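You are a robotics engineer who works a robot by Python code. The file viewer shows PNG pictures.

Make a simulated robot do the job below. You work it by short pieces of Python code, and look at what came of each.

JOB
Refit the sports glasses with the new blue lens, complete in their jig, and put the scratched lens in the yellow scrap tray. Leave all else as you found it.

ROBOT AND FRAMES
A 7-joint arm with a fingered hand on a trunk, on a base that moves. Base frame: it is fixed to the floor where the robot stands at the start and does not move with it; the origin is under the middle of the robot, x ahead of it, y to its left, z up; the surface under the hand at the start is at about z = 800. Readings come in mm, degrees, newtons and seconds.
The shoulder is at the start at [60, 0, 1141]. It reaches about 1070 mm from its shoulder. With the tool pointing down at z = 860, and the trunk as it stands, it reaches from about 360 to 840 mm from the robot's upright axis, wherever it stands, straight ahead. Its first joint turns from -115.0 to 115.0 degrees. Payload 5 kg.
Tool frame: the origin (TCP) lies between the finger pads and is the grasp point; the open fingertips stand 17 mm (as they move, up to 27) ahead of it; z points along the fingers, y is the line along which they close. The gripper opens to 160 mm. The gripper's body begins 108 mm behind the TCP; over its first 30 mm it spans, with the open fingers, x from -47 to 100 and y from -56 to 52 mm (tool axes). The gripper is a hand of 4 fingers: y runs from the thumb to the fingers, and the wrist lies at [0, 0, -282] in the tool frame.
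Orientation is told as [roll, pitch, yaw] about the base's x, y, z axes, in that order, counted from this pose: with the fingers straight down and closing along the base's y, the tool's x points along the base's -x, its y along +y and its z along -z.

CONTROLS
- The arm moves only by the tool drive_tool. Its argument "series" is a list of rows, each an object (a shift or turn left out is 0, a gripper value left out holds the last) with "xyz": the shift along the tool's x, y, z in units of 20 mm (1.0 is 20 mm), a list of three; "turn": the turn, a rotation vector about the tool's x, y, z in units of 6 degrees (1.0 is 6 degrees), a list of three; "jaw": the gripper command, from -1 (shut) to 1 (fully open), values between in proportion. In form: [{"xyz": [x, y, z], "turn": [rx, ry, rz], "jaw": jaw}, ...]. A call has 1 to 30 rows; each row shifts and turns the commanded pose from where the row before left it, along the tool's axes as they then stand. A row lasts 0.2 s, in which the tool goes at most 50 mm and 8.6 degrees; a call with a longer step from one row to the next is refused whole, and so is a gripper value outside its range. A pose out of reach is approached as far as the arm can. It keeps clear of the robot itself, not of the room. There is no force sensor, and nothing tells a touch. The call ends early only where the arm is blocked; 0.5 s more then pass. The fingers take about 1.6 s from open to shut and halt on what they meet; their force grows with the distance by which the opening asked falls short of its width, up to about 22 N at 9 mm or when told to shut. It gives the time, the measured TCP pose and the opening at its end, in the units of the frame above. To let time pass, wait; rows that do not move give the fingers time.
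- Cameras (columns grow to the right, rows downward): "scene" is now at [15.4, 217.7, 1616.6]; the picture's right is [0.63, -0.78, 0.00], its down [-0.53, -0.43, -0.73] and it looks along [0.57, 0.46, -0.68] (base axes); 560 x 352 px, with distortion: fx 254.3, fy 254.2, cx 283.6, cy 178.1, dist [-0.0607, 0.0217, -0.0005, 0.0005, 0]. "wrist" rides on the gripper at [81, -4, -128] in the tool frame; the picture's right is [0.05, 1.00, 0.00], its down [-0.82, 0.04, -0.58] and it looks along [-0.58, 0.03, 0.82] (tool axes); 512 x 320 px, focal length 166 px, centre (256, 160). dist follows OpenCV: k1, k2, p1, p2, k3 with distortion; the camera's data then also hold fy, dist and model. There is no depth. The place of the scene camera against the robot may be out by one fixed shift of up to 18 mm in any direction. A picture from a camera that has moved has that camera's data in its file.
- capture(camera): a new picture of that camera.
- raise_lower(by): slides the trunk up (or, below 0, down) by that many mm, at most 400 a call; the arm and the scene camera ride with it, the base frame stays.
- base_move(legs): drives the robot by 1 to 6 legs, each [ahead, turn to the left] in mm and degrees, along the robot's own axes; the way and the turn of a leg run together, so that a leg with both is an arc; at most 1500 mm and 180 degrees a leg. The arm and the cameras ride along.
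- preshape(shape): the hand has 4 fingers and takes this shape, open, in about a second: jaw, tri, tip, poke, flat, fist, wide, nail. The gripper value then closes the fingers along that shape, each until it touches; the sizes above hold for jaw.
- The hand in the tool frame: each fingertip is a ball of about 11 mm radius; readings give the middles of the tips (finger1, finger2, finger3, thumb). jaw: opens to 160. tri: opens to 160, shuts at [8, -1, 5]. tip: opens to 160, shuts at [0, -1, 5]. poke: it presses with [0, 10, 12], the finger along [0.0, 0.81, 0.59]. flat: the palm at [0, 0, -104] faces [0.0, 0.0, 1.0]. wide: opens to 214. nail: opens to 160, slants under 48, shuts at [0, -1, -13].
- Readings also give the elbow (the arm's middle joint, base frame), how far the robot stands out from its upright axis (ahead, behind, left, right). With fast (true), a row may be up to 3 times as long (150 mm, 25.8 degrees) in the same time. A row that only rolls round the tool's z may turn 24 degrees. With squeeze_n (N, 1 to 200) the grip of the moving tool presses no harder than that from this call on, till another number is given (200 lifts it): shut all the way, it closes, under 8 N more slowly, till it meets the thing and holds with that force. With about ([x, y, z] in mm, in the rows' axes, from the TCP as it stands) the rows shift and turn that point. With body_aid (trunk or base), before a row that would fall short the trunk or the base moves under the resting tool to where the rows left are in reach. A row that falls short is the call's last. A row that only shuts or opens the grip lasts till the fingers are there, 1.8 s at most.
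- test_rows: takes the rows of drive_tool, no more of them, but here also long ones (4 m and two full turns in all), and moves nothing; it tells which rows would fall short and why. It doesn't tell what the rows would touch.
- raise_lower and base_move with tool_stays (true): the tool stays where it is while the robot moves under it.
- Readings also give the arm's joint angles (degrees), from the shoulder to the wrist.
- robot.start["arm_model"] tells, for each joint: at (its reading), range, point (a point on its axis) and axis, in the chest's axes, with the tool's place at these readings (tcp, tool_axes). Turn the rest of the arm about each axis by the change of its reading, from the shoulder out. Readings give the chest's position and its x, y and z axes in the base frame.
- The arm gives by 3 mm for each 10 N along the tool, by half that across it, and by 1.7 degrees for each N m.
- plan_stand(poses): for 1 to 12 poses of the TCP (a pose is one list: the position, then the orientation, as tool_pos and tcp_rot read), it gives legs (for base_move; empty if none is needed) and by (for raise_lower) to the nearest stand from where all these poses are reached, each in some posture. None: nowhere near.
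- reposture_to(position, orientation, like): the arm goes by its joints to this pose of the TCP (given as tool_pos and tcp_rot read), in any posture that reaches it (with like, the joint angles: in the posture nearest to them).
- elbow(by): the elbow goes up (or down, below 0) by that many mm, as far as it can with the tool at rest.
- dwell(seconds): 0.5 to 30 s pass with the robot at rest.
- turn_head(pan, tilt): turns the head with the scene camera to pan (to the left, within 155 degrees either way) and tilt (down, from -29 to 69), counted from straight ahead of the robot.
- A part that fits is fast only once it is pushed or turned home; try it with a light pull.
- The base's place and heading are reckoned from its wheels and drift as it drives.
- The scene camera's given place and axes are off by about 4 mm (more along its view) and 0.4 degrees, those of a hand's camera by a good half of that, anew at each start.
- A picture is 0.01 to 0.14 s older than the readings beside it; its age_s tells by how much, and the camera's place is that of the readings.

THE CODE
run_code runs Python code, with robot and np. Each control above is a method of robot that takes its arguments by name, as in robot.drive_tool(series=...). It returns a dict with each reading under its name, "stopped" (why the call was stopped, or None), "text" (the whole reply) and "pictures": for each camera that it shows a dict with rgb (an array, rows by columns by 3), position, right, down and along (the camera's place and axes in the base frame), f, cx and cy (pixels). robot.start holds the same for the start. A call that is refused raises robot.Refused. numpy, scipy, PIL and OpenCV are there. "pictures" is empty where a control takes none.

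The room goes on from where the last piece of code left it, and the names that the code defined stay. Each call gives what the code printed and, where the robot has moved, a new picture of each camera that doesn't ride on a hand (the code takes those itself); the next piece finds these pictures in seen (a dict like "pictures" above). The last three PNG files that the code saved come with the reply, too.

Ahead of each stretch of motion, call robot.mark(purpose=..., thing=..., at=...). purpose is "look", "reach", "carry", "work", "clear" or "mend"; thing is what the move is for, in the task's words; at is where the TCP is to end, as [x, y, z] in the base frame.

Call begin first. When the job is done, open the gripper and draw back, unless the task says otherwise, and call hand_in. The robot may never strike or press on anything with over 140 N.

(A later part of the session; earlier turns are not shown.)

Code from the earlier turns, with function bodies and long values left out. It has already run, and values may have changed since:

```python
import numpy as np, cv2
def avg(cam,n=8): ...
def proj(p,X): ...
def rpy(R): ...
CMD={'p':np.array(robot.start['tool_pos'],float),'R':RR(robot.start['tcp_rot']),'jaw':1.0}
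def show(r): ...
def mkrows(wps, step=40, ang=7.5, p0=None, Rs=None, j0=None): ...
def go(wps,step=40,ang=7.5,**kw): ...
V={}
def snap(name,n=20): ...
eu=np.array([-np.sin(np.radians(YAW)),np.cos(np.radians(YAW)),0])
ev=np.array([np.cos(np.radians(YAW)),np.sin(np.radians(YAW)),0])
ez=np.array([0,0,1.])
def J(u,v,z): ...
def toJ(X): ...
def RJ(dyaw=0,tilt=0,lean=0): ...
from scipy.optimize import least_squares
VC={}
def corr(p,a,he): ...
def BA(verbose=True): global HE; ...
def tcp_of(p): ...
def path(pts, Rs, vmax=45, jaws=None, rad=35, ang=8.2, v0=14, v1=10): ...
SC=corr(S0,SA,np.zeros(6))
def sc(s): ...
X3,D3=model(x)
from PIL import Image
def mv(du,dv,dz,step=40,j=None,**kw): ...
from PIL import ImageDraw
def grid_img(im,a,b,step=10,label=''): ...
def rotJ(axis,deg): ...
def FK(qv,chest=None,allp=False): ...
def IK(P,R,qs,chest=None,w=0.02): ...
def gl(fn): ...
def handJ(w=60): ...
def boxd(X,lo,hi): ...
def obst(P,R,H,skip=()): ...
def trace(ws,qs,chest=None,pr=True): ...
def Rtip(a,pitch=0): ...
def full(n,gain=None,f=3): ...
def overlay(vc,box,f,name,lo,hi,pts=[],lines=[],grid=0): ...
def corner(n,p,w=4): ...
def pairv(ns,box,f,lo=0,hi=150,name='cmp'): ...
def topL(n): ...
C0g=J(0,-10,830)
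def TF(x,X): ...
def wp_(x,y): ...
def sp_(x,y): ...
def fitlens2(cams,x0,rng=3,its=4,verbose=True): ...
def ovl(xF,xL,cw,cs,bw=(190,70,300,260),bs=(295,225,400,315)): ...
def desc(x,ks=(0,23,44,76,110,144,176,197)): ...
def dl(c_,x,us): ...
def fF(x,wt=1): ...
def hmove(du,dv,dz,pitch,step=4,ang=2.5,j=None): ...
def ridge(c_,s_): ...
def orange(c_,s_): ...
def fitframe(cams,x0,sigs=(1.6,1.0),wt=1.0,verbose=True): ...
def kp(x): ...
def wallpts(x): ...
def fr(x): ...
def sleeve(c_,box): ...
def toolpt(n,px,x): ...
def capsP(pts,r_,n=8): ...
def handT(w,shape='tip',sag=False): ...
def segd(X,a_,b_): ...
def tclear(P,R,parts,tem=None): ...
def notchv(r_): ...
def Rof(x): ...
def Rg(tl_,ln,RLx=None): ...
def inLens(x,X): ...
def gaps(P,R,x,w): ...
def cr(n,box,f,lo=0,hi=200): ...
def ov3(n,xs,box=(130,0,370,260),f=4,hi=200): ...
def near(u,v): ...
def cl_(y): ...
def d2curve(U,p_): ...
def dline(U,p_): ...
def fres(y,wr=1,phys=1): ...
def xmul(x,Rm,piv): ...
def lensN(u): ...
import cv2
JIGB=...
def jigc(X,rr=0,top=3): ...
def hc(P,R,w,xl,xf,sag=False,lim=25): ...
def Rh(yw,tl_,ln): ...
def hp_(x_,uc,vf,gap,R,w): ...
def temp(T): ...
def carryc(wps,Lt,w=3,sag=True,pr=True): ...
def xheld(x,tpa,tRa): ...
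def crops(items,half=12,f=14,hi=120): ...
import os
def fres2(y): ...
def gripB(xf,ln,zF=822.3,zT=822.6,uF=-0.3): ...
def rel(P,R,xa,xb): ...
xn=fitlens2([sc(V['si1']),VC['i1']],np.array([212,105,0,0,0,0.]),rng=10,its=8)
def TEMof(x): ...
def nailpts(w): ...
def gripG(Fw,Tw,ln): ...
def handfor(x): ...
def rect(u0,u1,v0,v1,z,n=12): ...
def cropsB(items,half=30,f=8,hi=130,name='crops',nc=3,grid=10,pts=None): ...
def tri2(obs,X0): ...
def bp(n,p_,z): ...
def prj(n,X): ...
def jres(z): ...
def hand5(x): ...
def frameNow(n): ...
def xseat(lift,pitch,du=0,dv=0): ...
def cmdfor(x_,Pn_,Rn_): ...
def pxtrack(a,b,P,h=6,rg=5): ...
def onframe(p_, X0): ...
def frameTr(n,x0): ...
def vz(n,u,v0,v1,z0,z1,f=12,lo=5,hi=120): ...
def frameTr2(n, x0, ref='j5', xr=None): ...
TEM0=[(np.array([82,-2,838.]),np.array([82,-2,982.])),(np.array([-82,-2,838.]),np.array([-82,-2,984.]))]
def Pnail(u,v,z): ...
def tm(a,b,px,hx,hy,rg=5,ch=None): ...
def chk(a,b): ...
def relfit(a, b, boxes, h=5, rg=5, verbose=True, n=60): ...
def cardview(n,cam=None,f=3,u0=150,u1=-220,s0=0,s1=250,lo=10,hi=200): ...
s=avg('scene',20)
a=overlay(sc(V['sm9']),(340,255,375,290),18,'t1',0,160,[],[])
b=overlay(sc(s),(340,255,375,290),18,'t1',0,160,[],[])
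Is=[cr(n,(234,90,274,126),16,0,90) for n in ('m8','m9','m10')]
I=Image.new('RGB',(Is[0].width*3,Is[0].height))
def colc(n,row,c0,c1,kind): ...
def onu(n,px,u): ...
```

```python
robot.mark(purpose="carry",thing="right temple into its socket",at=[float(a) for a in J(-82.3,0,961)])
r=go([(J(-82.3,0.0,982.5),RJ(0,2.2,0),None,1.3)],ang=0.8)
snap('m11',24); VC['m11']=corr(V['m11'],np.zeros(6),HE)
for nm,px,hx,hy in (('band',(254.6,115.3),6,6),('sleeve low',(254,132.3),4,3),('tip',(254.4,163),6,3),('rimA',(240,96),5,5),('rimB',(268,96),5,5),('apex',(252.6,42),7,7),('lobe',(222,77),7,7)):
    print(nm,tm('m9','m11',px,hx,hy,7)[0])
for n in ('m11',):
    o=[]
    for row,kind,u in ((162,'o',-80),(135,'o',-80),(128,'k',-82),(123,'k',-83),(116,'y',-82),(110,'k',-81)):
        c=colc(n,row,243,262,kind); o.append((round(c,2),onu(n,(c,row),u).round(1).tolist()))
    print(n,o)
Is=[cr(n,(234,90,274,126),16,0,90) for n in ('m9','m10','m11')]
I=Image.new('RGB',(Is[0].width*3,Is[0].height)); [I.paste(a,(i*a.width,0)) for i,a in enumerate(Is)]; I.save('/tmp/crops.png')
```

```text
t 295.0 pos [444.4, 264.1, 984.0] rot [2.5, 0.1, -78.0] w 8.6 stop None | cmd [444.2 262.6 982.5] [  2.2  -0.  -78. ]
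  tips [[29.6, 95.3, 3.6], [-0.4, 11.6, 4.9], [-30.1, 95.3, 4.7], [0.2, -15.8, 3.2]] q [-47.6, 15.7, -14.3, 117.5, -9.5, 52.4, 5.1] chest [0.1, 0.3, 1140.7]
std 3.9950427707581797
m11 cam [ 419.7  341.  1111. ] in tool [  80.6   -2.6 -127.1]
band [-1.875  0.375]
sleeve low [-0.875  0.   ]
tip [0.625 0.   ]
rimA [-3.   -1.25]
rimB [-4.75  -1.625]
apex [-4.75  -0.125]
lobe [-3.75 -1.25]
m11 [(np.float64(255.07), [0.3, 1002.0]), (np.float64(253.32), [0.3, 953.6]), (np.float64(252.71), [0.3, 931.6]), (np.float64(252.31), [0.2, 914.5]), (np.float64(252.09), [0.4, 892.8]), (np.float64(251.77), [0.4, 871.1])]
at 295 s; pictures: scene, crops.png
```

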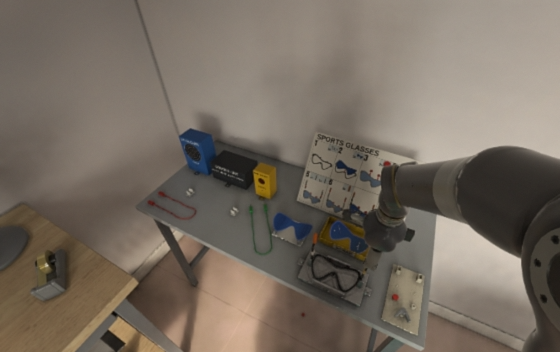

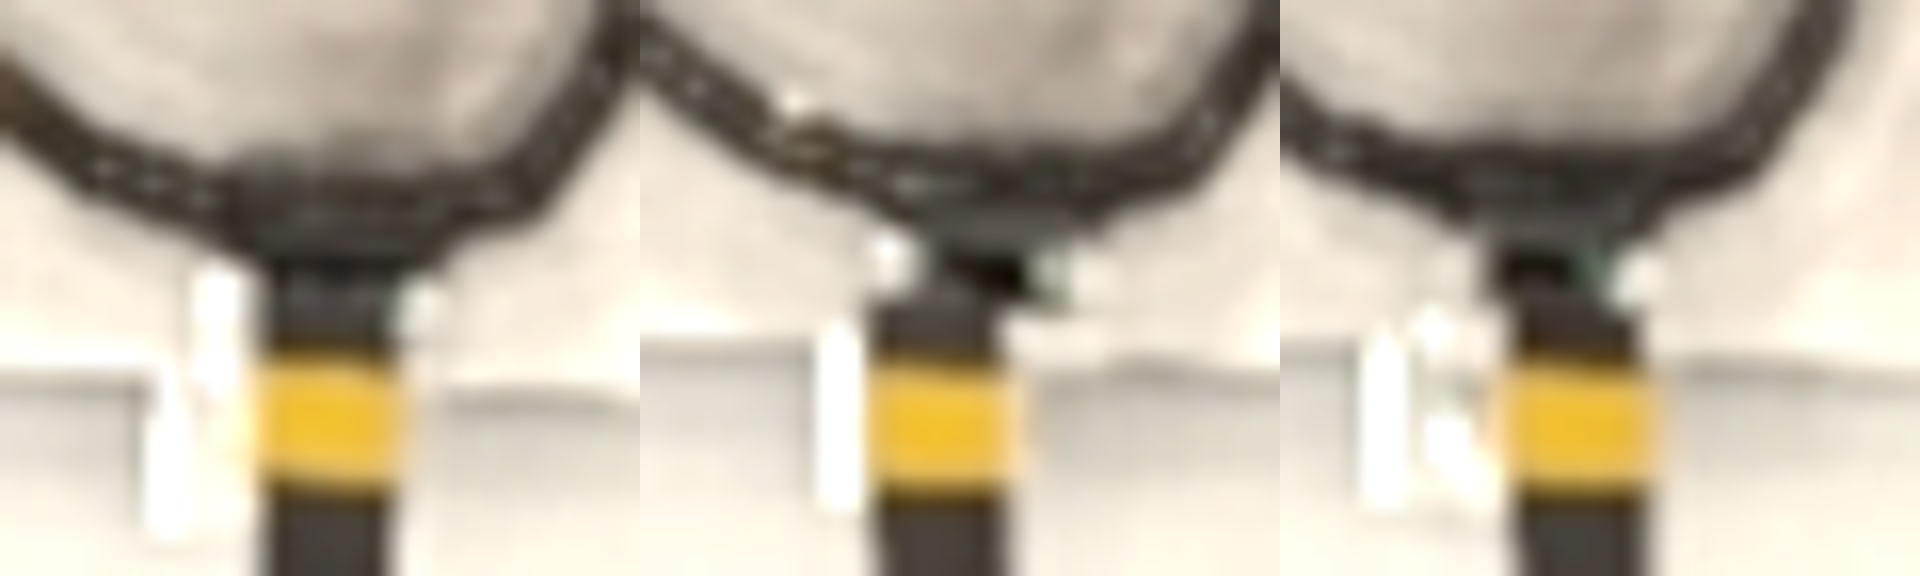

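```python
def warpshift(a,b,pts,zf=None,h=9,rg=5,verbose=False):
    # patches lying on the surface z=zf(u) (or flat), matched from a to b; gives pixel places in b
    ga=V[a]['rgb'].astype(np.float32).mean(2); gb=V[b]['rgb'].astype(np.float32).mean(2); out=[]
    for X in pts:
        x=toJ(X); st=.25
        def G(hh):
            s=np.arange(-hh,hh+.01,st); U,W=np.meshgrid(x[0]+s,x[1]+s); Z=np.full_like(U,x[2]) if zf is None else x[2]+zf(U)-zf(x[0])
            return J(0,0,0)+U[...,None]*eu+W[...,None]*ev+Z[...,None]*ez
        A=proj(VC[a],G(h).reshape(-1,3)).reshape(G(h).shape[:2]+(2,)).astype(np.float32); B=proj(VC[b],G(h+rg).reshape(-1,3)).reshape(G(h+rg).shape[:2]+(2,)).astype(np.float32)
        ta=cv2.remap(ga,A[...,0],A[...,1],cv2.INTER_CUBIC); tb=cv2.remap(gb,B[...,0],B[...,1],cv2.INTER_CUBIC)
        m=cv2.matchTemplate(tb,ta,cv2.TM_CCOEFF_NORMED); _,c,_,(i,j)=cv2.minMaxLoc(m); out.append((i*st-rg,j*st-rg,c))
    return np.array(out)
RP=[J(-46,-52,831),J(-66,20,838),J(-69,-26,839),J(0,-3,826),J(-103,-66,810),J(-103,46,810)]
def tenon(n,Xs=J(-82,-2,852)):
    VC[n]=corr(V[n],np.zeros(6),HE)
    o=warpshift('m9',n,RP,h=11); print(o.round(2).tolist())
    d=np.median(o[:3,:2],0)
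    P9,R9=tcp_of(VC['m9']); Pn,Rn=tcp_of(VC[n])
    T=(Xs+2*ez-P9)@R9                    # tenon in the tool at m9
    b,_=tm('m9',n,(254.6,115.3),6,6,4); sc_=(T[2]-4)/(88-4)
    T=T+np.array([-b[1]/0.73,b[0]/0.72,0])*sc_
    X=toJ(Pn+Rn@T); off=X[:2]-(toJ(Xs)[:2]+d)
    print(n,'band',b,'tenon - socket (u,v)',off.round(2),'z',X[2].round(1)); return off
for n in ('m8','m10','m11'): tenon(n)
```

```text
[[-1.75, -0.75, 0.97], [-1.75, -1.25, 0.99], [-1.5, -0.5, 0.99], [-1.5, -1.0, 0.99], [-1.75, -1.0, 0.9], [-0.5, -1.0, 0.98]]
m8 band [0.125 0.   ] tenon - socket (u,v) [ 0.28 -0.27] z 850.2
[[-2.0, 1.0, 0.95], [-0.75, 0.25, 0.99], [-0.75, 0.5, 0.98], [-1.5, 0.25, 0.98], [-0.5, 0.75, 0.86], [-0.75, 0.0, 0.98]]
m10 band [-1.75  0.25] tenon - socket (u,v) [-0.35 -5.89] z 864.1
[[0.0, 1.25, 0.96], [0.0, 1.0, 0.99], [-0.25, 1.75, 0.99], [-0.5, 1.25, 0.98], [0.0, 1.25, 0.83], [0.0, 0.75, 0.99]]
m11 band [-1.875  0.375] tenon - socket (u,v) [-0.93  1.73] z 862.4
at 295 s; pictures: none, as the robot has not moved
```

```python
r=mv(0.8,-1.7,-2,step=1.5)
snap('m12',24); off=tenon('m12')
Is=[cr(n,(234,90,274,126),16,0,90) for n in ('m9','m11','m12')]
I=Image.new('RGB',(Is[0].width*3,Is[0].height)); [I.paste(a,(i*a.width,0)) for i,a in enumerate(Is)]; I.save('/tmp/crops.png')
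```

```text
t 295.9 pos [441.9, 263.8, 979.2] rot [2.5, 0.1, -78.0] w 8.6 stop None | cmd [442.4 263.  980.5] [  2.2  -0.  -78. ]
  tips [[29.6, 95.3, 3.6], [-0.4, 11.6, 4.9], [-30.1, 95.3, 4.7], [0.2, -15.8, 3.2]] q [-47.7, 15.6, -14.2, 118.1, -9.3, 51.9, 5.5] chest [-0.1, 0.2, 1140.7]
std 2.691700749685155
m12 cam [ 415.3  340.4 1106.8] in tool [  80.7   -4.5 -127.8]
[[-0.75, -0.75, 0.95], [-0.25, -1.75, 0.99], [-0.5, -0.75, 0.99], [-1.25, -1.75, 0.99], [-0.5, -0.75, 0.83], [0.5, -2.25, 0.98]]
m12 band [-2.    0.25] tenon - socket (u,v) [-0.09 -1.01] z 858.2
at 296 s; pictures: scene, crops.png
```

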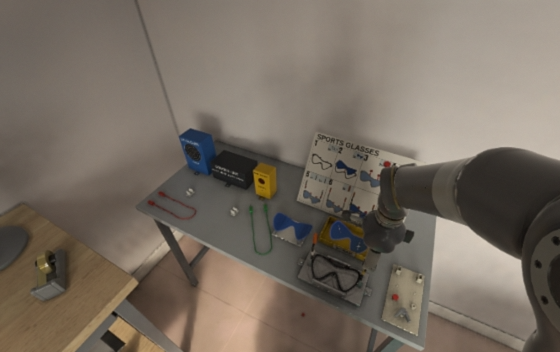

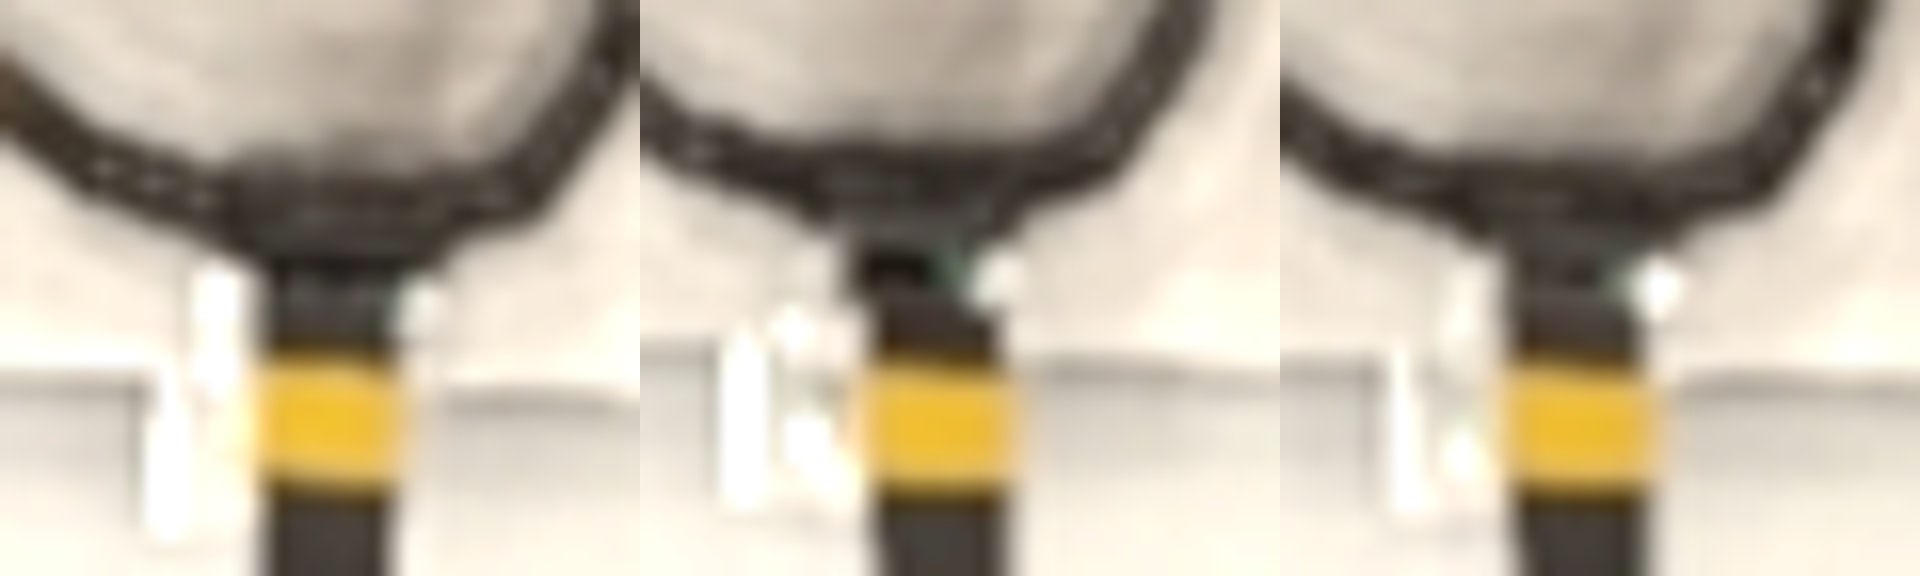

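```python
p=CMD['p'].copy(); R_=CMD['R']
r=go([(p+0.6*ev-1.2*ez,R_,None,2),(p+0.6*ev-6*ez,R_,None,1.2)])
snap('m13',24); off=tenon('m13')
for nm,px,hx,hy in (('sleeve low',(253.2,132.3),4,3),('tip',(255,163),6,3)): print(nm,tm('m12','m13',px,hx,hy)[0])
Is=[cr(n,(234,90,274,126),16,0,90) for n in ('m9','m12','m13')]
I=Image.new('RGB',(Is[0].width*3,Is[0].height)); [I.paste(a,(i*a.width,0)) for i,a in enumerate(Is)]; I.save('/tmp/crops.png')
```

```text
t 297.2 pos [442.5, 263.3, 975.0] rot [2.2, 0.1, -78.1] w 8.6 stop None | cmd [443.  263.2 974.5] [  2.2  -0.  -78. ]
  tips [[29.6, 95.3, 3.6], [-0.4, 11.6, 4.9], [-30.1, 95.3, 4.7], [0.2, -15.8, 3.2]] q [-47.5, 16.3, -14.1, 118.2, -8.9, 51.1, 5.5] chest [0.0, 0.2, 1140.7]
std 2.9409072712355715
m13 cam [ 417.4  340.7 1102.3] in tool [  81.1   -3.7 -127.4]
[[0.0, 0.0, 0.96], [-0.25, -0.75, 0.99], [0.0, 0.0, 0.99], [-0.75, -0.75, 0.98], [-0.25, 0.0, 0.84], [1.0, -1.0, 0.99]]
m13 band [-2.    0.25] tenon - socket (u,v) [-0.11  0.14] z 853.5
sleeve low [0. 0.]
tip [0. 0.]
at 297 s; pictures: scene, crops.png
```

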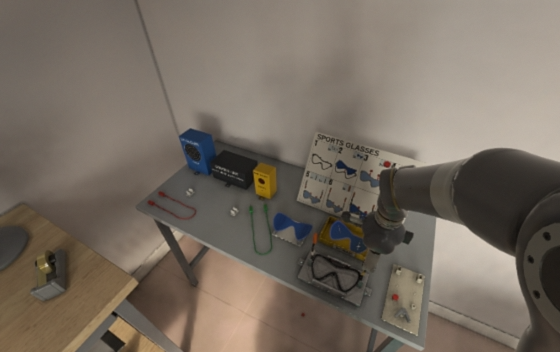

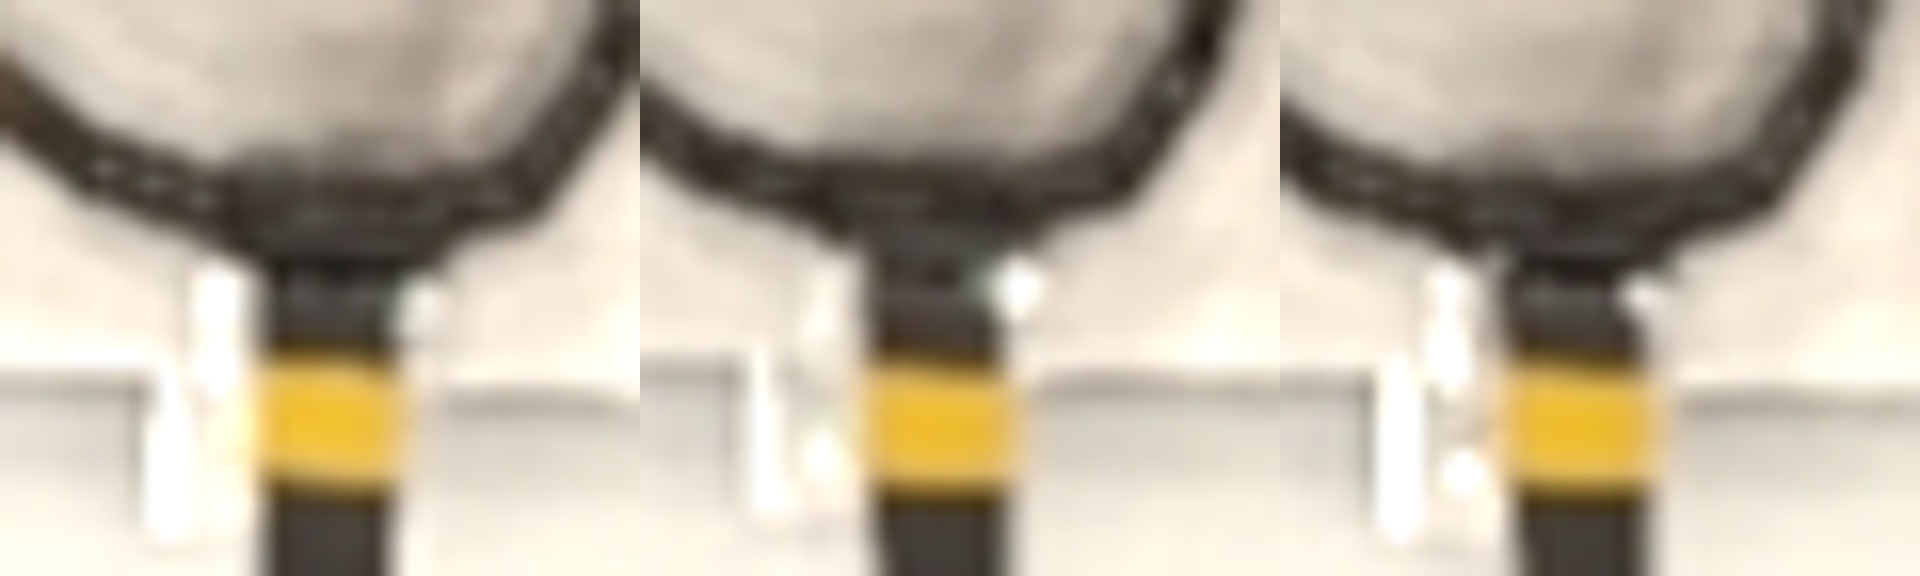

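```python
robot.mark(purpose="work",thing="right temple, pressed home",at=[float(a) for a in CMD['p']-15.5*ez])
r=mv(0,0,-15.5,step=1.6)
snap('m14',24); off=tenon('m14')
for nm,px,hx,hy in (('sleeve low',(253.2,132.3),4,3),('tip',(255,163),6,3)): print(nm,tm('m13','m14',px,hx,hy)[0])
V['sm14']=avg('scene',20)
Is=[cr(n,(234,90,274,126),16,0,90) for n in ('m7','m13','m14')]
I=Image.new('RGB',(Is[0].width*3,Is[0].height)); [I.paste(a,(i*a.width,0)) for i,a in enumerate(Is)]; I.save('/tmp/crops.png')
```

```text
t 299.5 pos [443.6, 264.0, 966.6] rot [2.5, 0.2, -78.3] w 8.8 stop None | cmd [443.  263.2 959. ] [  2.2  -0.  -78. ]
  tips [[29.6, 95.3, 3.6], [0.1, 10.8, 3.9], [-30.1, 95.3, 4.7], [0.2, -15.8, 3.2]] q [-47.3, 17.4, -13.8, 118.4, -8.0, 49.3, 5.8] chest [-1.0, -1.5, 1141.2]
std 3.4106709764991665
m14 cam [ 417.7  342.2 1094.3] in tool [  82.3   -3.9 -127.7]
[[-0.5, 1.25, 0.94], [0.0, 1.0, 0.99], [0.25, 1.0, 0.99], [-0.25, 0.75, 0.98], [0.0, 1.0, 0.85], [0.25, 0.5, 0.98]]
m14 band [-2.375  1.125] tenon - socket (u,v) [-0.59 -0.14] z 845.6
sleeve low [0.    0.625]
tip [0.125 0.875]
std 0.7592260843396551
at 299 s; pictures: scene, crops.png
```

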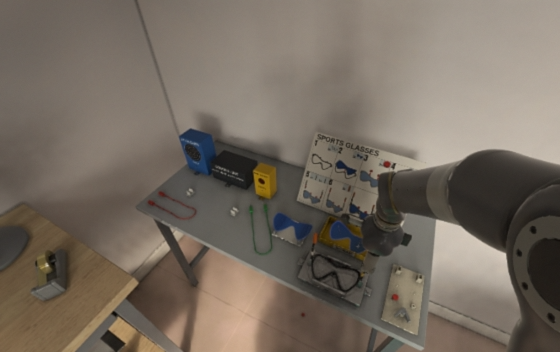

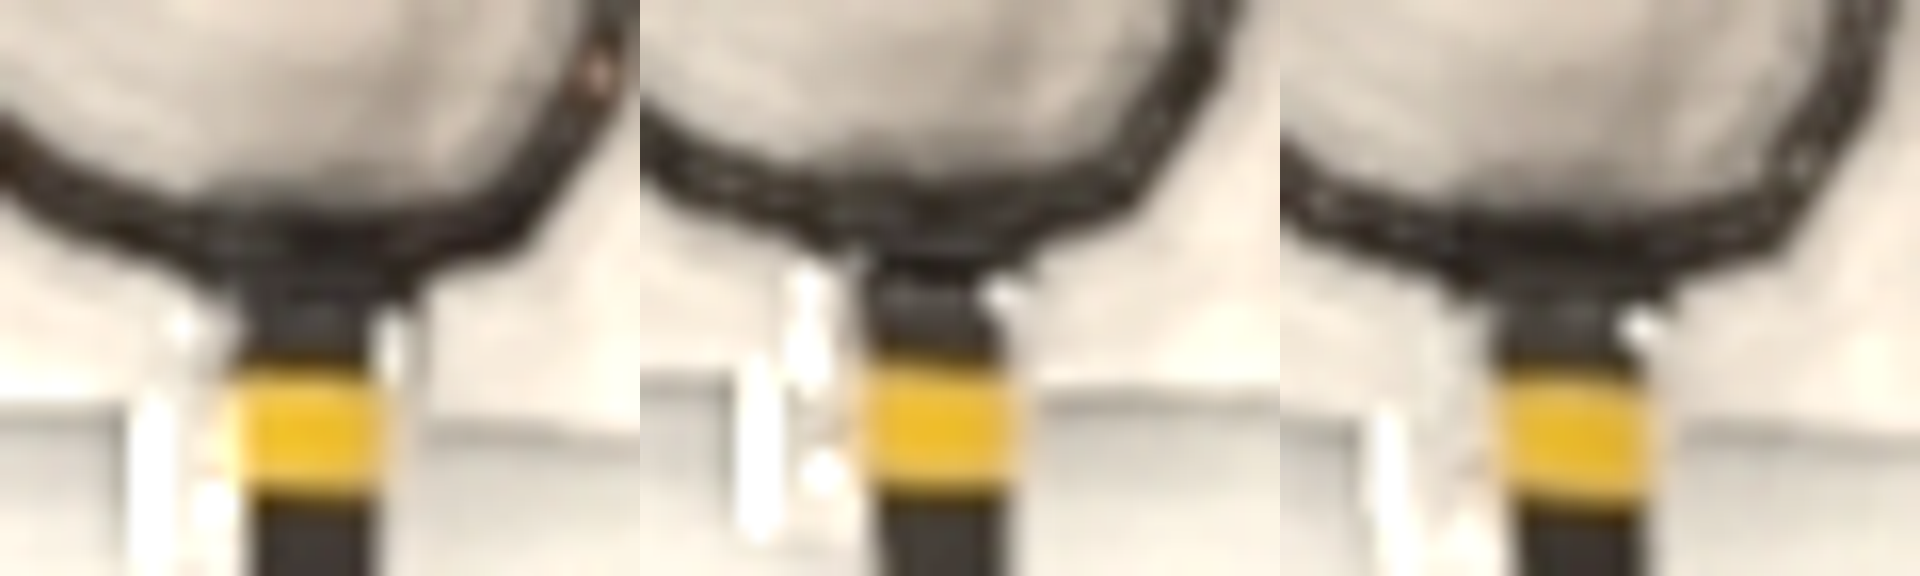

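```python
robot.mark(purpose="work",thing="right temple, light pull to check",at=[float(a) for a in CMD['p']+14*ez])
p=CMD['p'].copy(); R_=CMD['R']
r=go([(p+8*ez,R_,None,3),(p+14*ez,R_,None,1.5)])
snap('m15',24); off=tenon('m15')
for nm,px,hx,hy in (('band',(252.3,116),6,6),('sleeve low',(253.2,132.3),4,3),('tip',(255,163),6,3),('rim',(252,103),14,4)): print(nm,tm('m14','m15',px,hx,hy)[0])
V['sm15']=avg('scene',20)
for nm,X in (('left sleeve',J(82,-2,965)),('rim R',J(-76,-2,840)),('band R',J(-82,-2,881)),('rim far R',J(-60,22,835)),('lobe R',J(-46,-54,829)),('rim L',J(76,-2,840))):
    p_=proj(SC,X)[0]; print(nm,tm('sm14','sm15',p_,4,4,3),'per mm z',(proj(SC,X+ez)[0]-p_).round(2))
Is=[cr(n,(234,90,274,126),16,0,90) for n in ('m9','m14','m15')]
I=Image.new('RGB',(Is[0].width*3,Is[0].height)); [I.paste(a,(i*a.width,0)) for i,a in enumerate(Is)]; I.save('/tmp/crops.png')
a=overlay(sc(V['sm14']),(295,225,375,305),9,'t1',0,200,[],[]); b=overlay(sc(V['sm15']),(295,225,375,305),9,'t1',0,200,[],[]); os.remove('/tmp/t1.png')
I=Image.new('RGB',(a.width*2,a.height)); I.paste(a,(0,0)); I.paste(b,(a.width,0)); I.save('/tmp/sc2.png')
```

```text
t 301.1 pos [443.1, 264.8, 974.9] rot [2.3, 0.2, -78.1] w 8.7 stop None | cmd [443.  263.2 973. ] [  2.2  -0.  -78. ]
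  tips [[29.6, 95.3, 3.6], [0.0, 10.3, 5.2], [-30.1, 95.3, 4.7], [0.2, -15.8, 3.2]] q [-47.4, 16.4, -13.8, 118.1, -8.9, 50.9, 5.8] chest [-0.6, 0.3, 1140.1]
std 3.4202874999197457
m15 cam [ 417.4  342.4 1101.1] in tool [  81.7   -4.1 -126.2]
[[-3.0, -0.25, 0.93], [-2.5, 0.5, 0.99], [-2.0, -1.0, 0.99], [-1.75, -0.75, 0.98], [0.25, 0.5, 0.84], [0.75, -0.5, 0.98]]
m15 band [-2.125  1.   ] tenon - socket (u,v) [1.93 0.4 ] z 852.5
band [0.25 0.  ]
sleeve low [ 0.   -0.25]
tip [ 0.    -0.875]
rim [0.    0.125]
std 0.7592553486536204
left sleeve (array([-0.375, -0.5  ]), 0.977) per mm z [ 0.03 -0.19]
rim R (array([ 0.625, -0.625]), 0.931) per mm z [ 0.07 -0.14]
band R (array([ 0.25 , -0.875]), 0.961) per mm z [ 0.07 -0.15]
rim far R (array([ 0.75, -0.75]), 0.982) per mm z [ 0.06 -0.15]
lobe R (array([ 0.   , -0.375]), 0.891) per mm z [ 0.05 -0.13]
rim L (array([ 0.   , -0.375]), 0.941) per mm z [ 0.02 -0.15]
at 301 s; pictures: scene, crops.png, sc2.png
```

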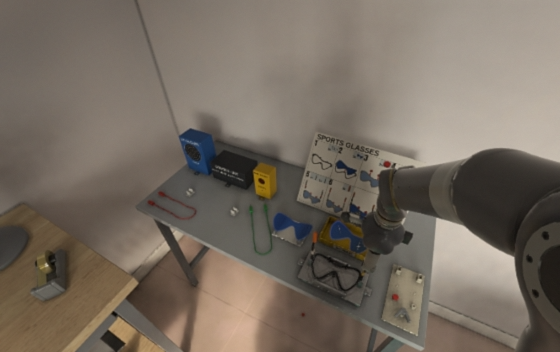

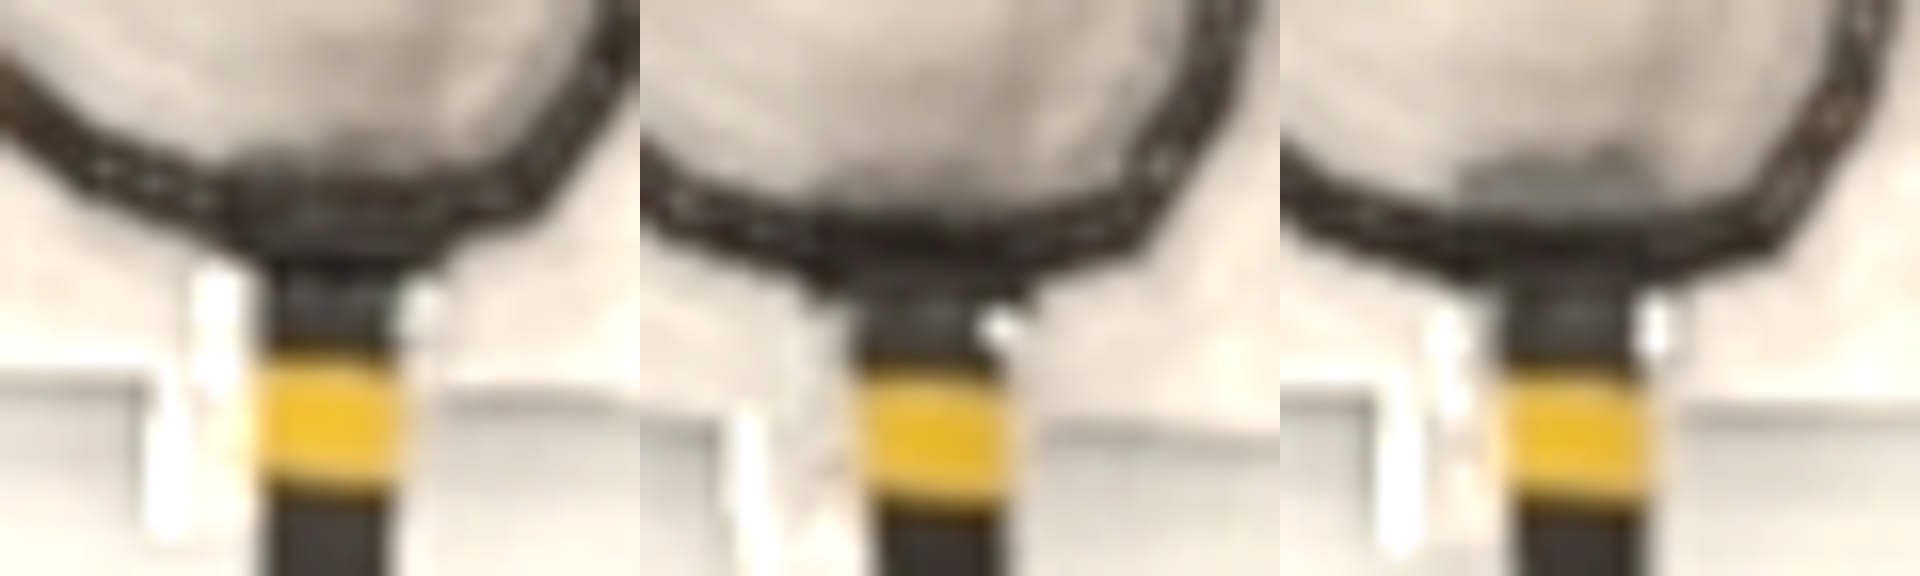

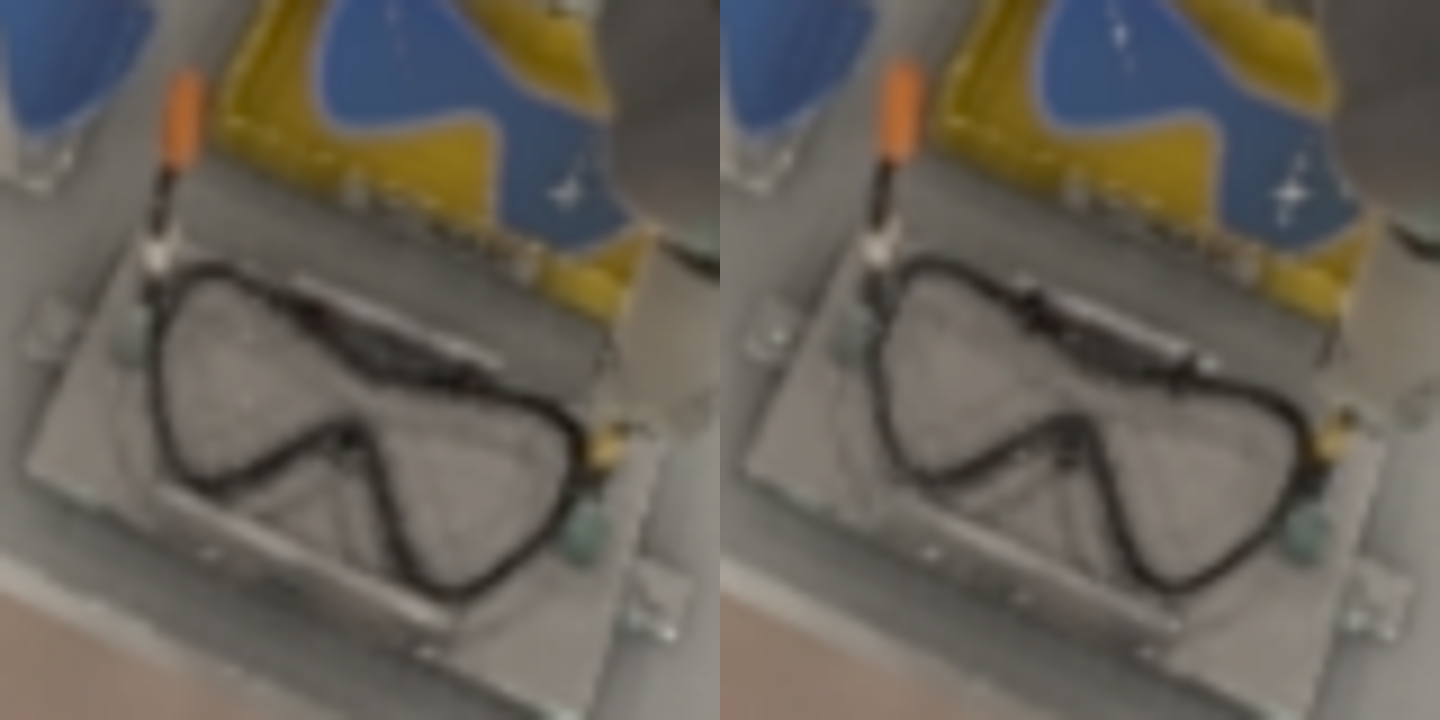

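```python
robot.mark(purpose="carry",thing="glasses back down in their jig",at=[float(a) for a in CMD['p']-7.5*ez])
r=mv(0,0,-7.5,step=1.5)
snap('m16',16); off=tenon('m16')
V['sm16']=avg('scene',20)
for nm,X in (('left sleeve',J(82,-2,965)),('rim R',J(-76,-2,840)),('band R',J(-82,-2,881)),('rim far R',J(-60,22,835)),('lobe R',J(-46,-54,829)),('rim L',J(76,-2,840)),('apex',J(0,-3,826))):
    p_=proj(SC,X)[0]; print(nm,tm('sm14','sm16',p_,4,4,3))
a=overlay(sc(V['sm14']),(295,225,375,305),9,'t1',0,200,[],[]); b=overlay(sc(V['sm16']),(295,225,375,305),9,'t1',0,200,[],[]); os.remove('/tmp/t1.png')
I=Image.new('RGB',(a.width*2,a.height)); I.paste(a,(0,0)); I.paste(b,(a.width,0)); I.save('/tmp/sc2.png')
```

```text
t 302.5 pos [444.1, 263.4, 968.2] rot [2.3, 0.3, -78.1] w 8.7 stop None | cmd [443.  263.2 965.5] [  2.2  -0.  -78. ]
  tips [[29.6, 95.3, 3.6], [0.0, 10.3, 5.2], [-30.1, 95.3, 4.7], [0.2, -15.8, 3.2]] q [-47.1, 17.1, -13.7, 118.4, -8.3, 49.8, 5.7] chest [-0.5, 0.3, 1140.1]
std 3.3509672754114117
m16 cam [ 417.7  341.2 1095.9] in tool [  82.2   -4.7 -127.6]
[[-1.5, 0.25, 0.92], [-0.75, -0.25, 0.99], [-0.5, 0.0, 0.98], [-0.5, -0.5, 0.98], [-0.25, 0.25, 0.84], [0.0, 0.0, 0.99]]
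m16 band [-2.625  0.5  ] tenon - socket (u,v) [ 0.19 -0.22] z 847.2
std 0.7593131815582302
left sleeve (array([0.   , 0.125]), 0.987)
rim R (array([0.125, 0.   ]), 0.979)
band R (array([-0.125,  0.125]), 0.968)
rim far R (array([0.25 , 0.375]), 0.988)
lobe R (array([-0.125,  0.125]), 0.982)
rim L (array([ 0.   , -0.125]), 0.967)
apex (array([0.125, 0.375]), 0.99)
at 303 s; pictures: scene, sc2.png
```

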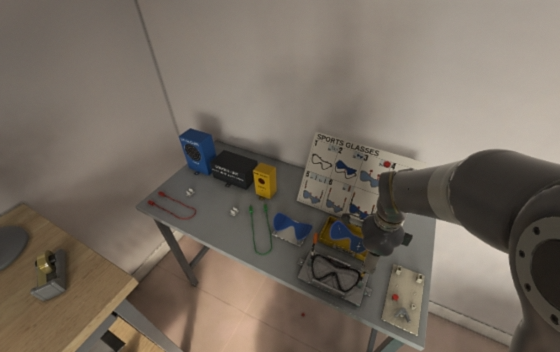

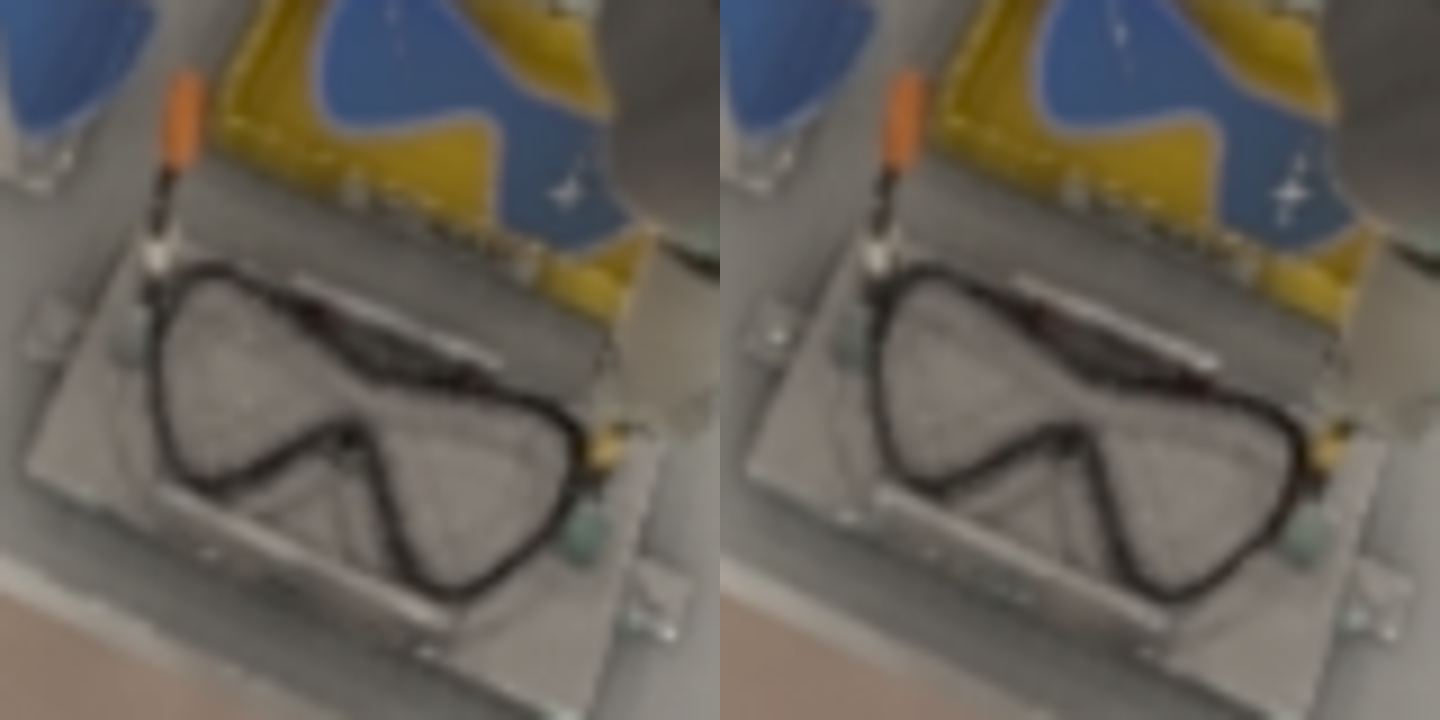

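```python
for n in ('b2','b14','c2','e8','e20','f3','f11','f16','n3','a7'):
    print(n,np.round(V[n]['tips'],1).tolist(),rpy(V[n]['tR']).round(0))
Is=[]
for n in ('b2','c2','e8','f3','f11','f16'):
    I=cr(n,(196,115,316,195),5,0,200); ImageDraw.Draw(I).text((5,5),n,fill=(255,0,0)); Is.append(I)
I=Image.new('RGB',(Is[0].width*3,Is[0].height*2)); [I.paste(a,((i%3)*a.width,(i//3)*a.height)) for i,a in enumerate(Is)]; I.save('/tmp/crops.png')
```

```text
b2 [[28.9, 122.6, -12.6], [0.1, 26.8, -10.9], [-30.0, 123.2, -13.0], [0.1, -29.2, -14.1]] [  0.   7. -78.]
b14 [[30.8, 112.6, -4.7], [0.4, 13.7, -12.9], [-30.0, 112.4, -4.5], [0.3, -20.2, -14.9]] [ -2.   7. -76.]
c2 [[30.0, 125.2, -15.4], [0.5, 29.3, -11.0], [-29.9, 124.6, -15.5], [0.1, -32.1, -13.9]] [ -3.   0. 119.]
e8 [[29.6, 95.1, 4.5], [0.5, -0.8, -17.2], [-29.9, 94.0, 4.9], [-0.5, -42.9, -8.3]] [-4. 20. 89.]
e20 [[30.2, 94.9, 4.3], [0.1, 46.0, 0.4], [-30.2, 94.6, 3.8], [-0.3, -40.9, -1.5]] [-4. 20. 90.]
f3 [[30.2, 123.4, -13.0], [-0.4, 22.1, -12.0], [-29.4, 117.7, -9.3], [0.1, -26.4, -13.4]] [ 13.  20. 102.]
f11 [[30.2, 123.4, -13.0], [0.2, 22.6, -11.6], [-30.1, 119.0, -10.0], [-0.3, -22.9, -15.1]] [ 14.  20. 102.]
f16 [[30.2, 123.4, -13.0], [0.2, 22.6, -11.6], [-30.1, 119.0, -10.0], [0.2, -20.9, -15.5]] [ 13.  20. 102.]
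n3 [[30.7, 125.5, -14.8], [-0.2, 28.1, -12.1], [-29.4, 124.7, -14.8], [0.1, -31.1, -14.0]] [  2.  -0. -72.]
a7 [[29.5, 95.6, 3.7], [-0.5, 10.7, -12.2], [-30.7, 95.6, 4.8], [-0.5, -16.9, -14.0]] [  -0.   -2. -168.]
at 303 s; pictures: crops.png
```

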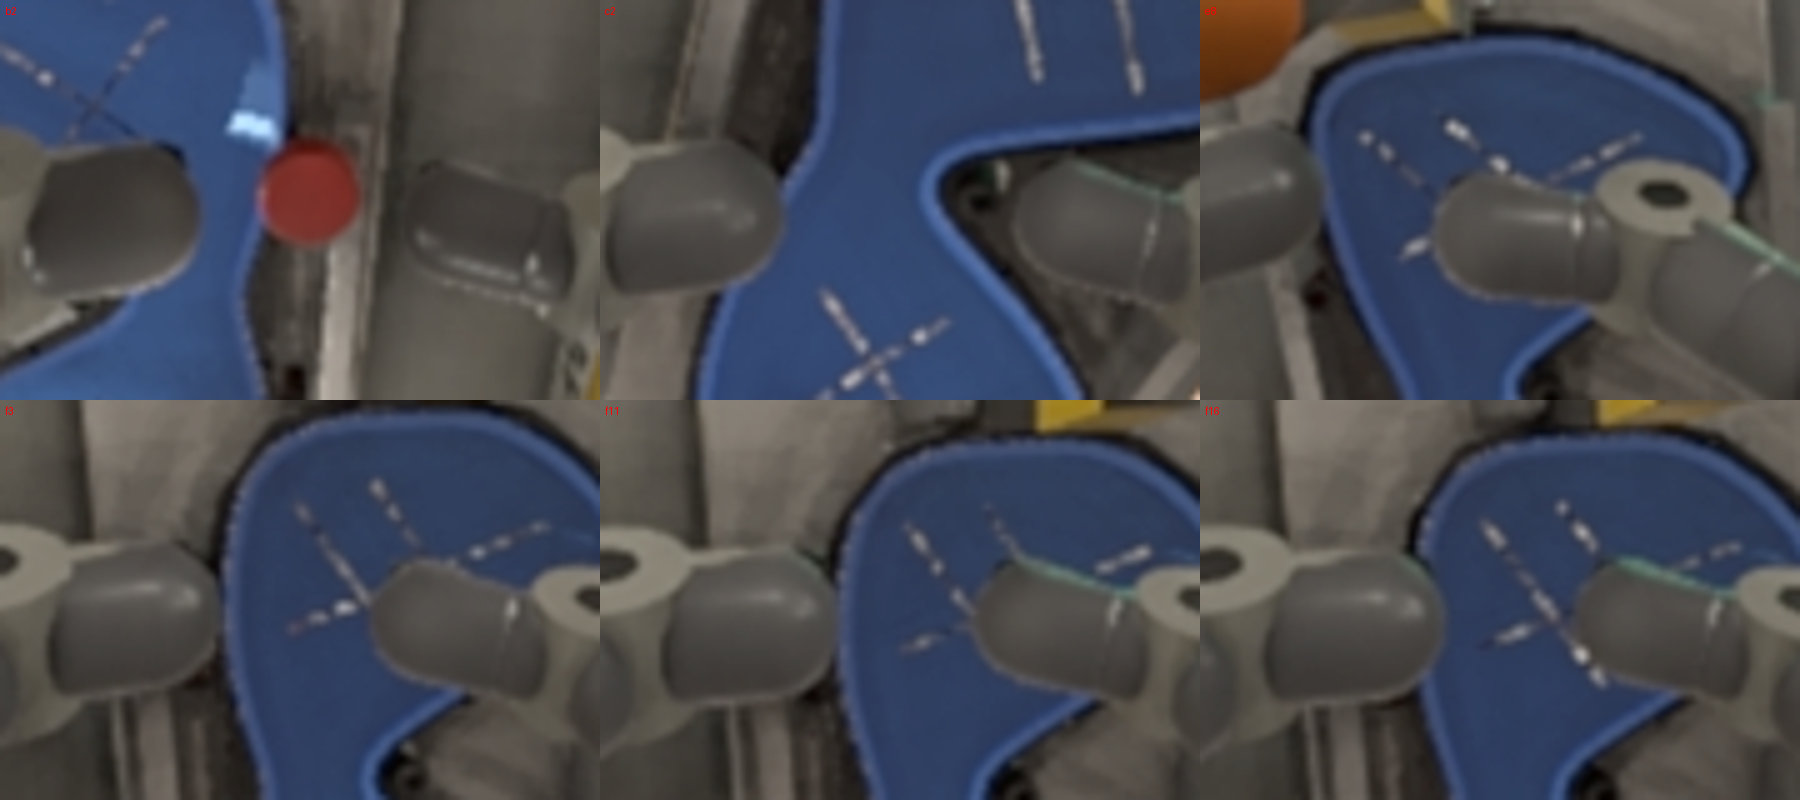

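```python
print(JIGB); print(toJ(C0g))
TEM=TEM0
Xo=toJ(X3); print('outline',Xo[::6].round(1).tolist())
from scipy.spatial import cKDTree
dense=np.vstack([np.linspace(Xo[i],Xo[(i+1)%len(Xo)],6)[:-1] for i in range(len(Xo))]); kd=cKDTree(dense[:,:2])
for rr in (12.3,11,9.1,8.4,7):
    vs=np.arange(-30,-4,.05); best=[]
    for u_ in np.arange(-2,2.1,.1):
        d=kd.query(np.c_[np.full_like(vs,u_),vs])[0]; best.append((vs[d>=rr].max(),u_))
    print('r',rr,'notch centre',np.round(max(best),1))
print('dip',dense[(abs(dense[:,0])<8)&(dense[:,1]>5)][::4].round(1).tolist())
for n in ('n3','n4','c7','c4','b14','b3'):
    P_,R_=tcp_of(VC[n]) if n in VC else (V[n]['tp'],V[n]['tR']); print(n,toJ(P_).round(1),tclear(P_,R_,handT(30,'nail')))
for t1,yw in ((13,0),(12,0),(11,3),(10,4),(14,0)):
    print(t1,yw,tclear(J(0,7.5,835),RJ(yw,t1,0),handT(16,'nail')))
```

```text
{'plate': ((-104, -67, 797), (105, 47, 810)), 'nw': ((-55, -66, 810), (55, -59.7, 831.3)), 'fw': ((-40, 36, 810), (40, 42, 828)), 'pR': ((-92, -14, 810), (-79, 9.5, 848)), 'pL': ((79, -14, 810), (92, 9.5, 848)), 'plL': ((26, 27, 810), (35, 36, 821)), 'plR': ((-34, 27, 810), (-25, 36, 821)), 'plN': ((-4, -17, 810), (5, -7, 819)), 'tL': ((41, -57, 810), (51, -47, 828)), 'tR': ((-51, -57, 810), (-41, -47, 828)), 'table': ((-293, -96, 760), (900, 450, 797))}
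[  0. -10. 830.]
outline [[0.5, 18.7, 824.4], [12.7, 20.9, 825.0], [24.7, 23.5, 826.6], [37.0, 24.9, 829.4], [49.3, 25.1, 833.5], [61.6, 23.3, 839.0], [71.7, 16.6, 844.7], [74.9, 4.8, 846.7], [75.0, -7.6, 846.8], [73.5, -19.8, 845.8], [68.7, -31.1, 842.9], [62.0, -41.5, 839.2], [53.6, -50.5, 835.3], [42.1, -52.6, 831.0], [32.7, -44.3, 828.3], [25.5, -34.4, 826.8], [19.0, -23.8, 825.7], [12.8, -13.2, 825.0], [4.5, -4.2, 824.5], [-6.8, -6.6, 824.6], [-13.9, -16.7, 825.2], [-20.2, -27.3, 826.0], [-26.9, -37.7, 827.2], [-34.5, -47.3, 829.0], [-45.1, -53.6, 832.3], [-55.8, -47.7, 836.7], [-63.4, -38.1, 840.5], [-69.6, -27.3, 844.0], [-73.3, -15.7, 846.4], [-74.0, -3.3, 846.8], [-73.5, 9.1, 846.5], [-67.8, 19.8, 843.0], [-56.4, 24.3, 837.0], [-44.1, 25.3, 832.0], [-31.8, 24.6, 828.4], [-19.6, 22.9, 825.9], [-7.6, 19.9, 824.7]]
r 12.3 notch centre [-17.1   0.5]
r 11 notch centre [-15.    0.5]
r 9.1 notch centre [-12.4   0.6]
r 8.4 notch centre [-11.7   0.7]
r 7 notch centre [-10.3   0.5]
dip [[0.5, 18.7, 824.4], [2.2, 18.8, 824.4], [3.8, 18.9, 824.5], [5.4, 19.2, 824.5], [7.1, 19.5, 824.6], [-7.6, 19.9, 824.7], [-6.0, 19.5, 824.6], [-4.4, 19.2, 824.5], [-2.7, 18.9, 824.5], [-1.1, 18.8, 824.4]]
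n3 [  0.6 -11.2 828.2] {'cam': 6.7, 'rod': 13.4, 'body': 23.9, 'thumb': 69.0, 'f2': 62.5, 'f1': 33.9, 'f3': 44.0}
n4 [  1.4 -11.8 829.3] {'cam': 7.2, 'rod': 14.0, 'body': 23.3, 'thumb': 70.0, 'f2': 61.6, 'f1': 33.1, 'f3': 44.4}
c7 [  2.5  -3.  820.4] {'cam': 0.8, 'rod': 7.2, 'body': 23.5, 'thumb': 55.8, 'f2': 63.5, 'f1': 36.6, 'f3': 63.6}
c4 [  4.7   2.3 822.4] {'cam': 5.9, 'rod': 12.4, 'body': 22.3, 'thumb': 56.5, 'f2': 63.8, 'f1': 35.2, 'f3': 59.0}
b14 [ 30.7  32.9 827.3] {'cam': 13.7, 'rod': 20.4, 'body': 12.7, 'thumb': 35.0, 'f2': 61.8, 'f1': 64.6, 'f3': 85.9}
b3 [ 31.5  32.7 829.5] {'cam': 11.0, 'rod': 17.1, 'body': 10.1, 'thumb': 33.2, 'f2': 61.3, 'f1': 61.6, 'f3': 82.1}
13 0 {'cam': 2.7, 'rod': 12.9, 'body': 25.5, 'thumb': 63.9, 'f2': 65.6, 'f1': 37.5, 'f3': 37.5}
12 0 {'cam': 0.6, 'rod': 10.5, 'body': 25.4, 'thumb': 63.9, 'f2': 66.1, 'f1': 38.3, 'f3': 38.3}
11 3 {'cam': 2.8, 'rod': 12.5, 'body': 25.9, 'thumb': 62.7, 'f2': 65.9, 'f1': 37.8, 'f3': 40.6}
10 4 {'cam': 2.2, 'rod': 11.5, 'body': 26.0, 'thumb': 62.2, 'f2': 66.1, 'f1': 38.1, 'f3': 42.2}
14 0 {'cam': 4.7, 'rod': 15.3, 'body': 25.6, 'thumb': 64.0, 'f2': 65.1, 'f1': 36.7, 'f3': 36.7}
at 303 s; pictures: none, as the robot has not moved
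```

```python
robot.mark(purpose="clear",thing="right temple",at=[float(a) for a in CMD['p']])
r=robot.preshape(shape='nail'); CMD['jaw']=1.0; show(r)
print(r['text'][:300])
# the preshape may reset the aim: go on from the commanded pose
Rg=RJ(3,1,0.8)
w=path([J(105,8,972),J(200,112,885),J(208,119,842)],[(0.7,Rg)],vmax=45,jaws=[(0.3,0.5),(0.5,0.1),(0.85,30/80-1),(1,30/80-1)],rad=50,v0=14,v1=8)
print(len(w))
m=[]
for P_,R_,j_,_ in w:
    ww=(j_+1)*80; m.append((min(tclear(P_,R_,handT(ww,'tip' if ww>48 else 'nail')).values()),round(ww)))
print(m)
V['sm17']=avg('scene',12)
for nm,X in (('left sleeve',J(82,-2,965)),('rim far R',J(-60,22,835)),('lobe R',J(-46,-54,829)),('rim L',J(76,-2,840)),('apex',J(0,-3,826))):
    p_=proj(SC,X)[0]; print(nm,tm('sm16','sm17',p_,4,4,3))
```

```text
t 303.5 pos [444.0, 263.5, 968.2] rot [2.3, 0.2, -78.1] w 159.5 stop None | cmd [443.  263.2 965.5] [  2.2  -0.  -78. ]
  tips [[29.7, 123.1, -12.0], [0.7, 82.4, 10.0], [-30.3, 122.7, -12.8], [0.7, -87.5, 7.8]] q [-47.1, 17.1, -13.7, 118.4, -8.3, 49.8, 5.7] chest [-0.6, 0.3, 1140.1]
t: 303.5
tool_pos: [444.0, 263.5, 968.2]
tcp_rot: [2.3, 0.2, -78.1]
width: 159.5
shape: nail
fingertips: [[29.7, 123.1, -12.0], [0.7, 82.4, 10.0], [-30.3, 122.7, -12.8], [0.7, -87.5, 7.8]]
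joint angles: [-47.1, 17.1, -13.7, 118.4, -8.3, 49.8, 5.7]
elbow: [168.6, 104.5, 1499.8]
trunk travel left (dow
12
[(65.9, 155), (68.6, 147), (85.3, 133), (57.0, 117), (30.2, 98), (25.1, 79), (43.5, 60), (68.2, 41), (92.7, 30), (102.9, 30), (106.1, 30), (106.6, 30)]
std 0.7383118717225459
left sleeve (array([0.  , 0.25]), 0.977)
rim far R (array([-0.125, -0.125]), 0.979)
lobe R (array([0., 0.]), 0.99)
rim L (array([0.125, 0.   ]), 0.987)
apex (array([0.125, 0.   ]), 0.993)
at 303 s; pictures: scene
```

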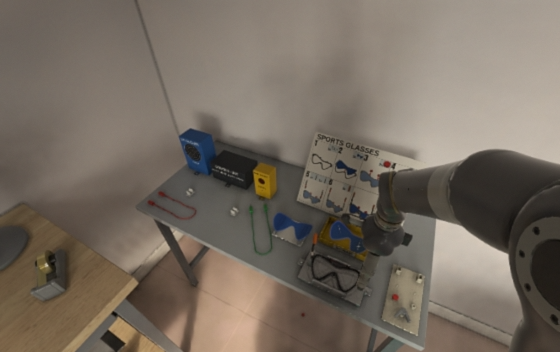

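```python
rows,_,_,_=mkrows(w,40,8.5); t=robot.test_rows(series=rows); print(t['text'][:400])
robot.mark(purpose="reach",thing="new blue lens",at=[float(a) for a in J(208,119,813)])
r=go(w,ang=8.5)
snap('p1',24); VC['p1']=corr(V['p1'],np.zeros(6),HE); full('p1')
xp1=fitlens2([VC['p1']],xn)
overlay(VC['p1'],(150,20,362,240),5,'t1',0,200,[],[TF(xp1,X3)])
```

```text
every row is in reach
fingertips at the last pose, as now bent (base frame): [[610.0, 633.0, 859.0], [580.0, 594.0, 836.0], [627.0, 575.0, 859.0], [416.0, 550.0, 835.0]]
t 306.4 pos [498.6, 573.3, 843.7] rot [1.2, 0.8, -74.6] w 31.1 stop None | cmd [500.3 571.3 842. ] [  1.    0.8 -75. ]
  tips [[29.5, 124.5, -15.0], [-0.7, 25.9, -11.7], [-30.1, 123.3, -14.6], [-0.1, -30.3, -14.7]] q [-56.4, 61.2, -7.6, 60.2, -10.7, 67.6, 14.9] chest [-0.2, 0.6, 1141.8]
std 2.849130094299369
p1 cam [472.8 649.3 972.2] in tool [  81.9   -2.  -127.4]
lens [205.  111.2 -10.   -0.1  -1.   -0. ] [191] err 0.29
at 306 s; pictures: scene, full.png, t1.png
```

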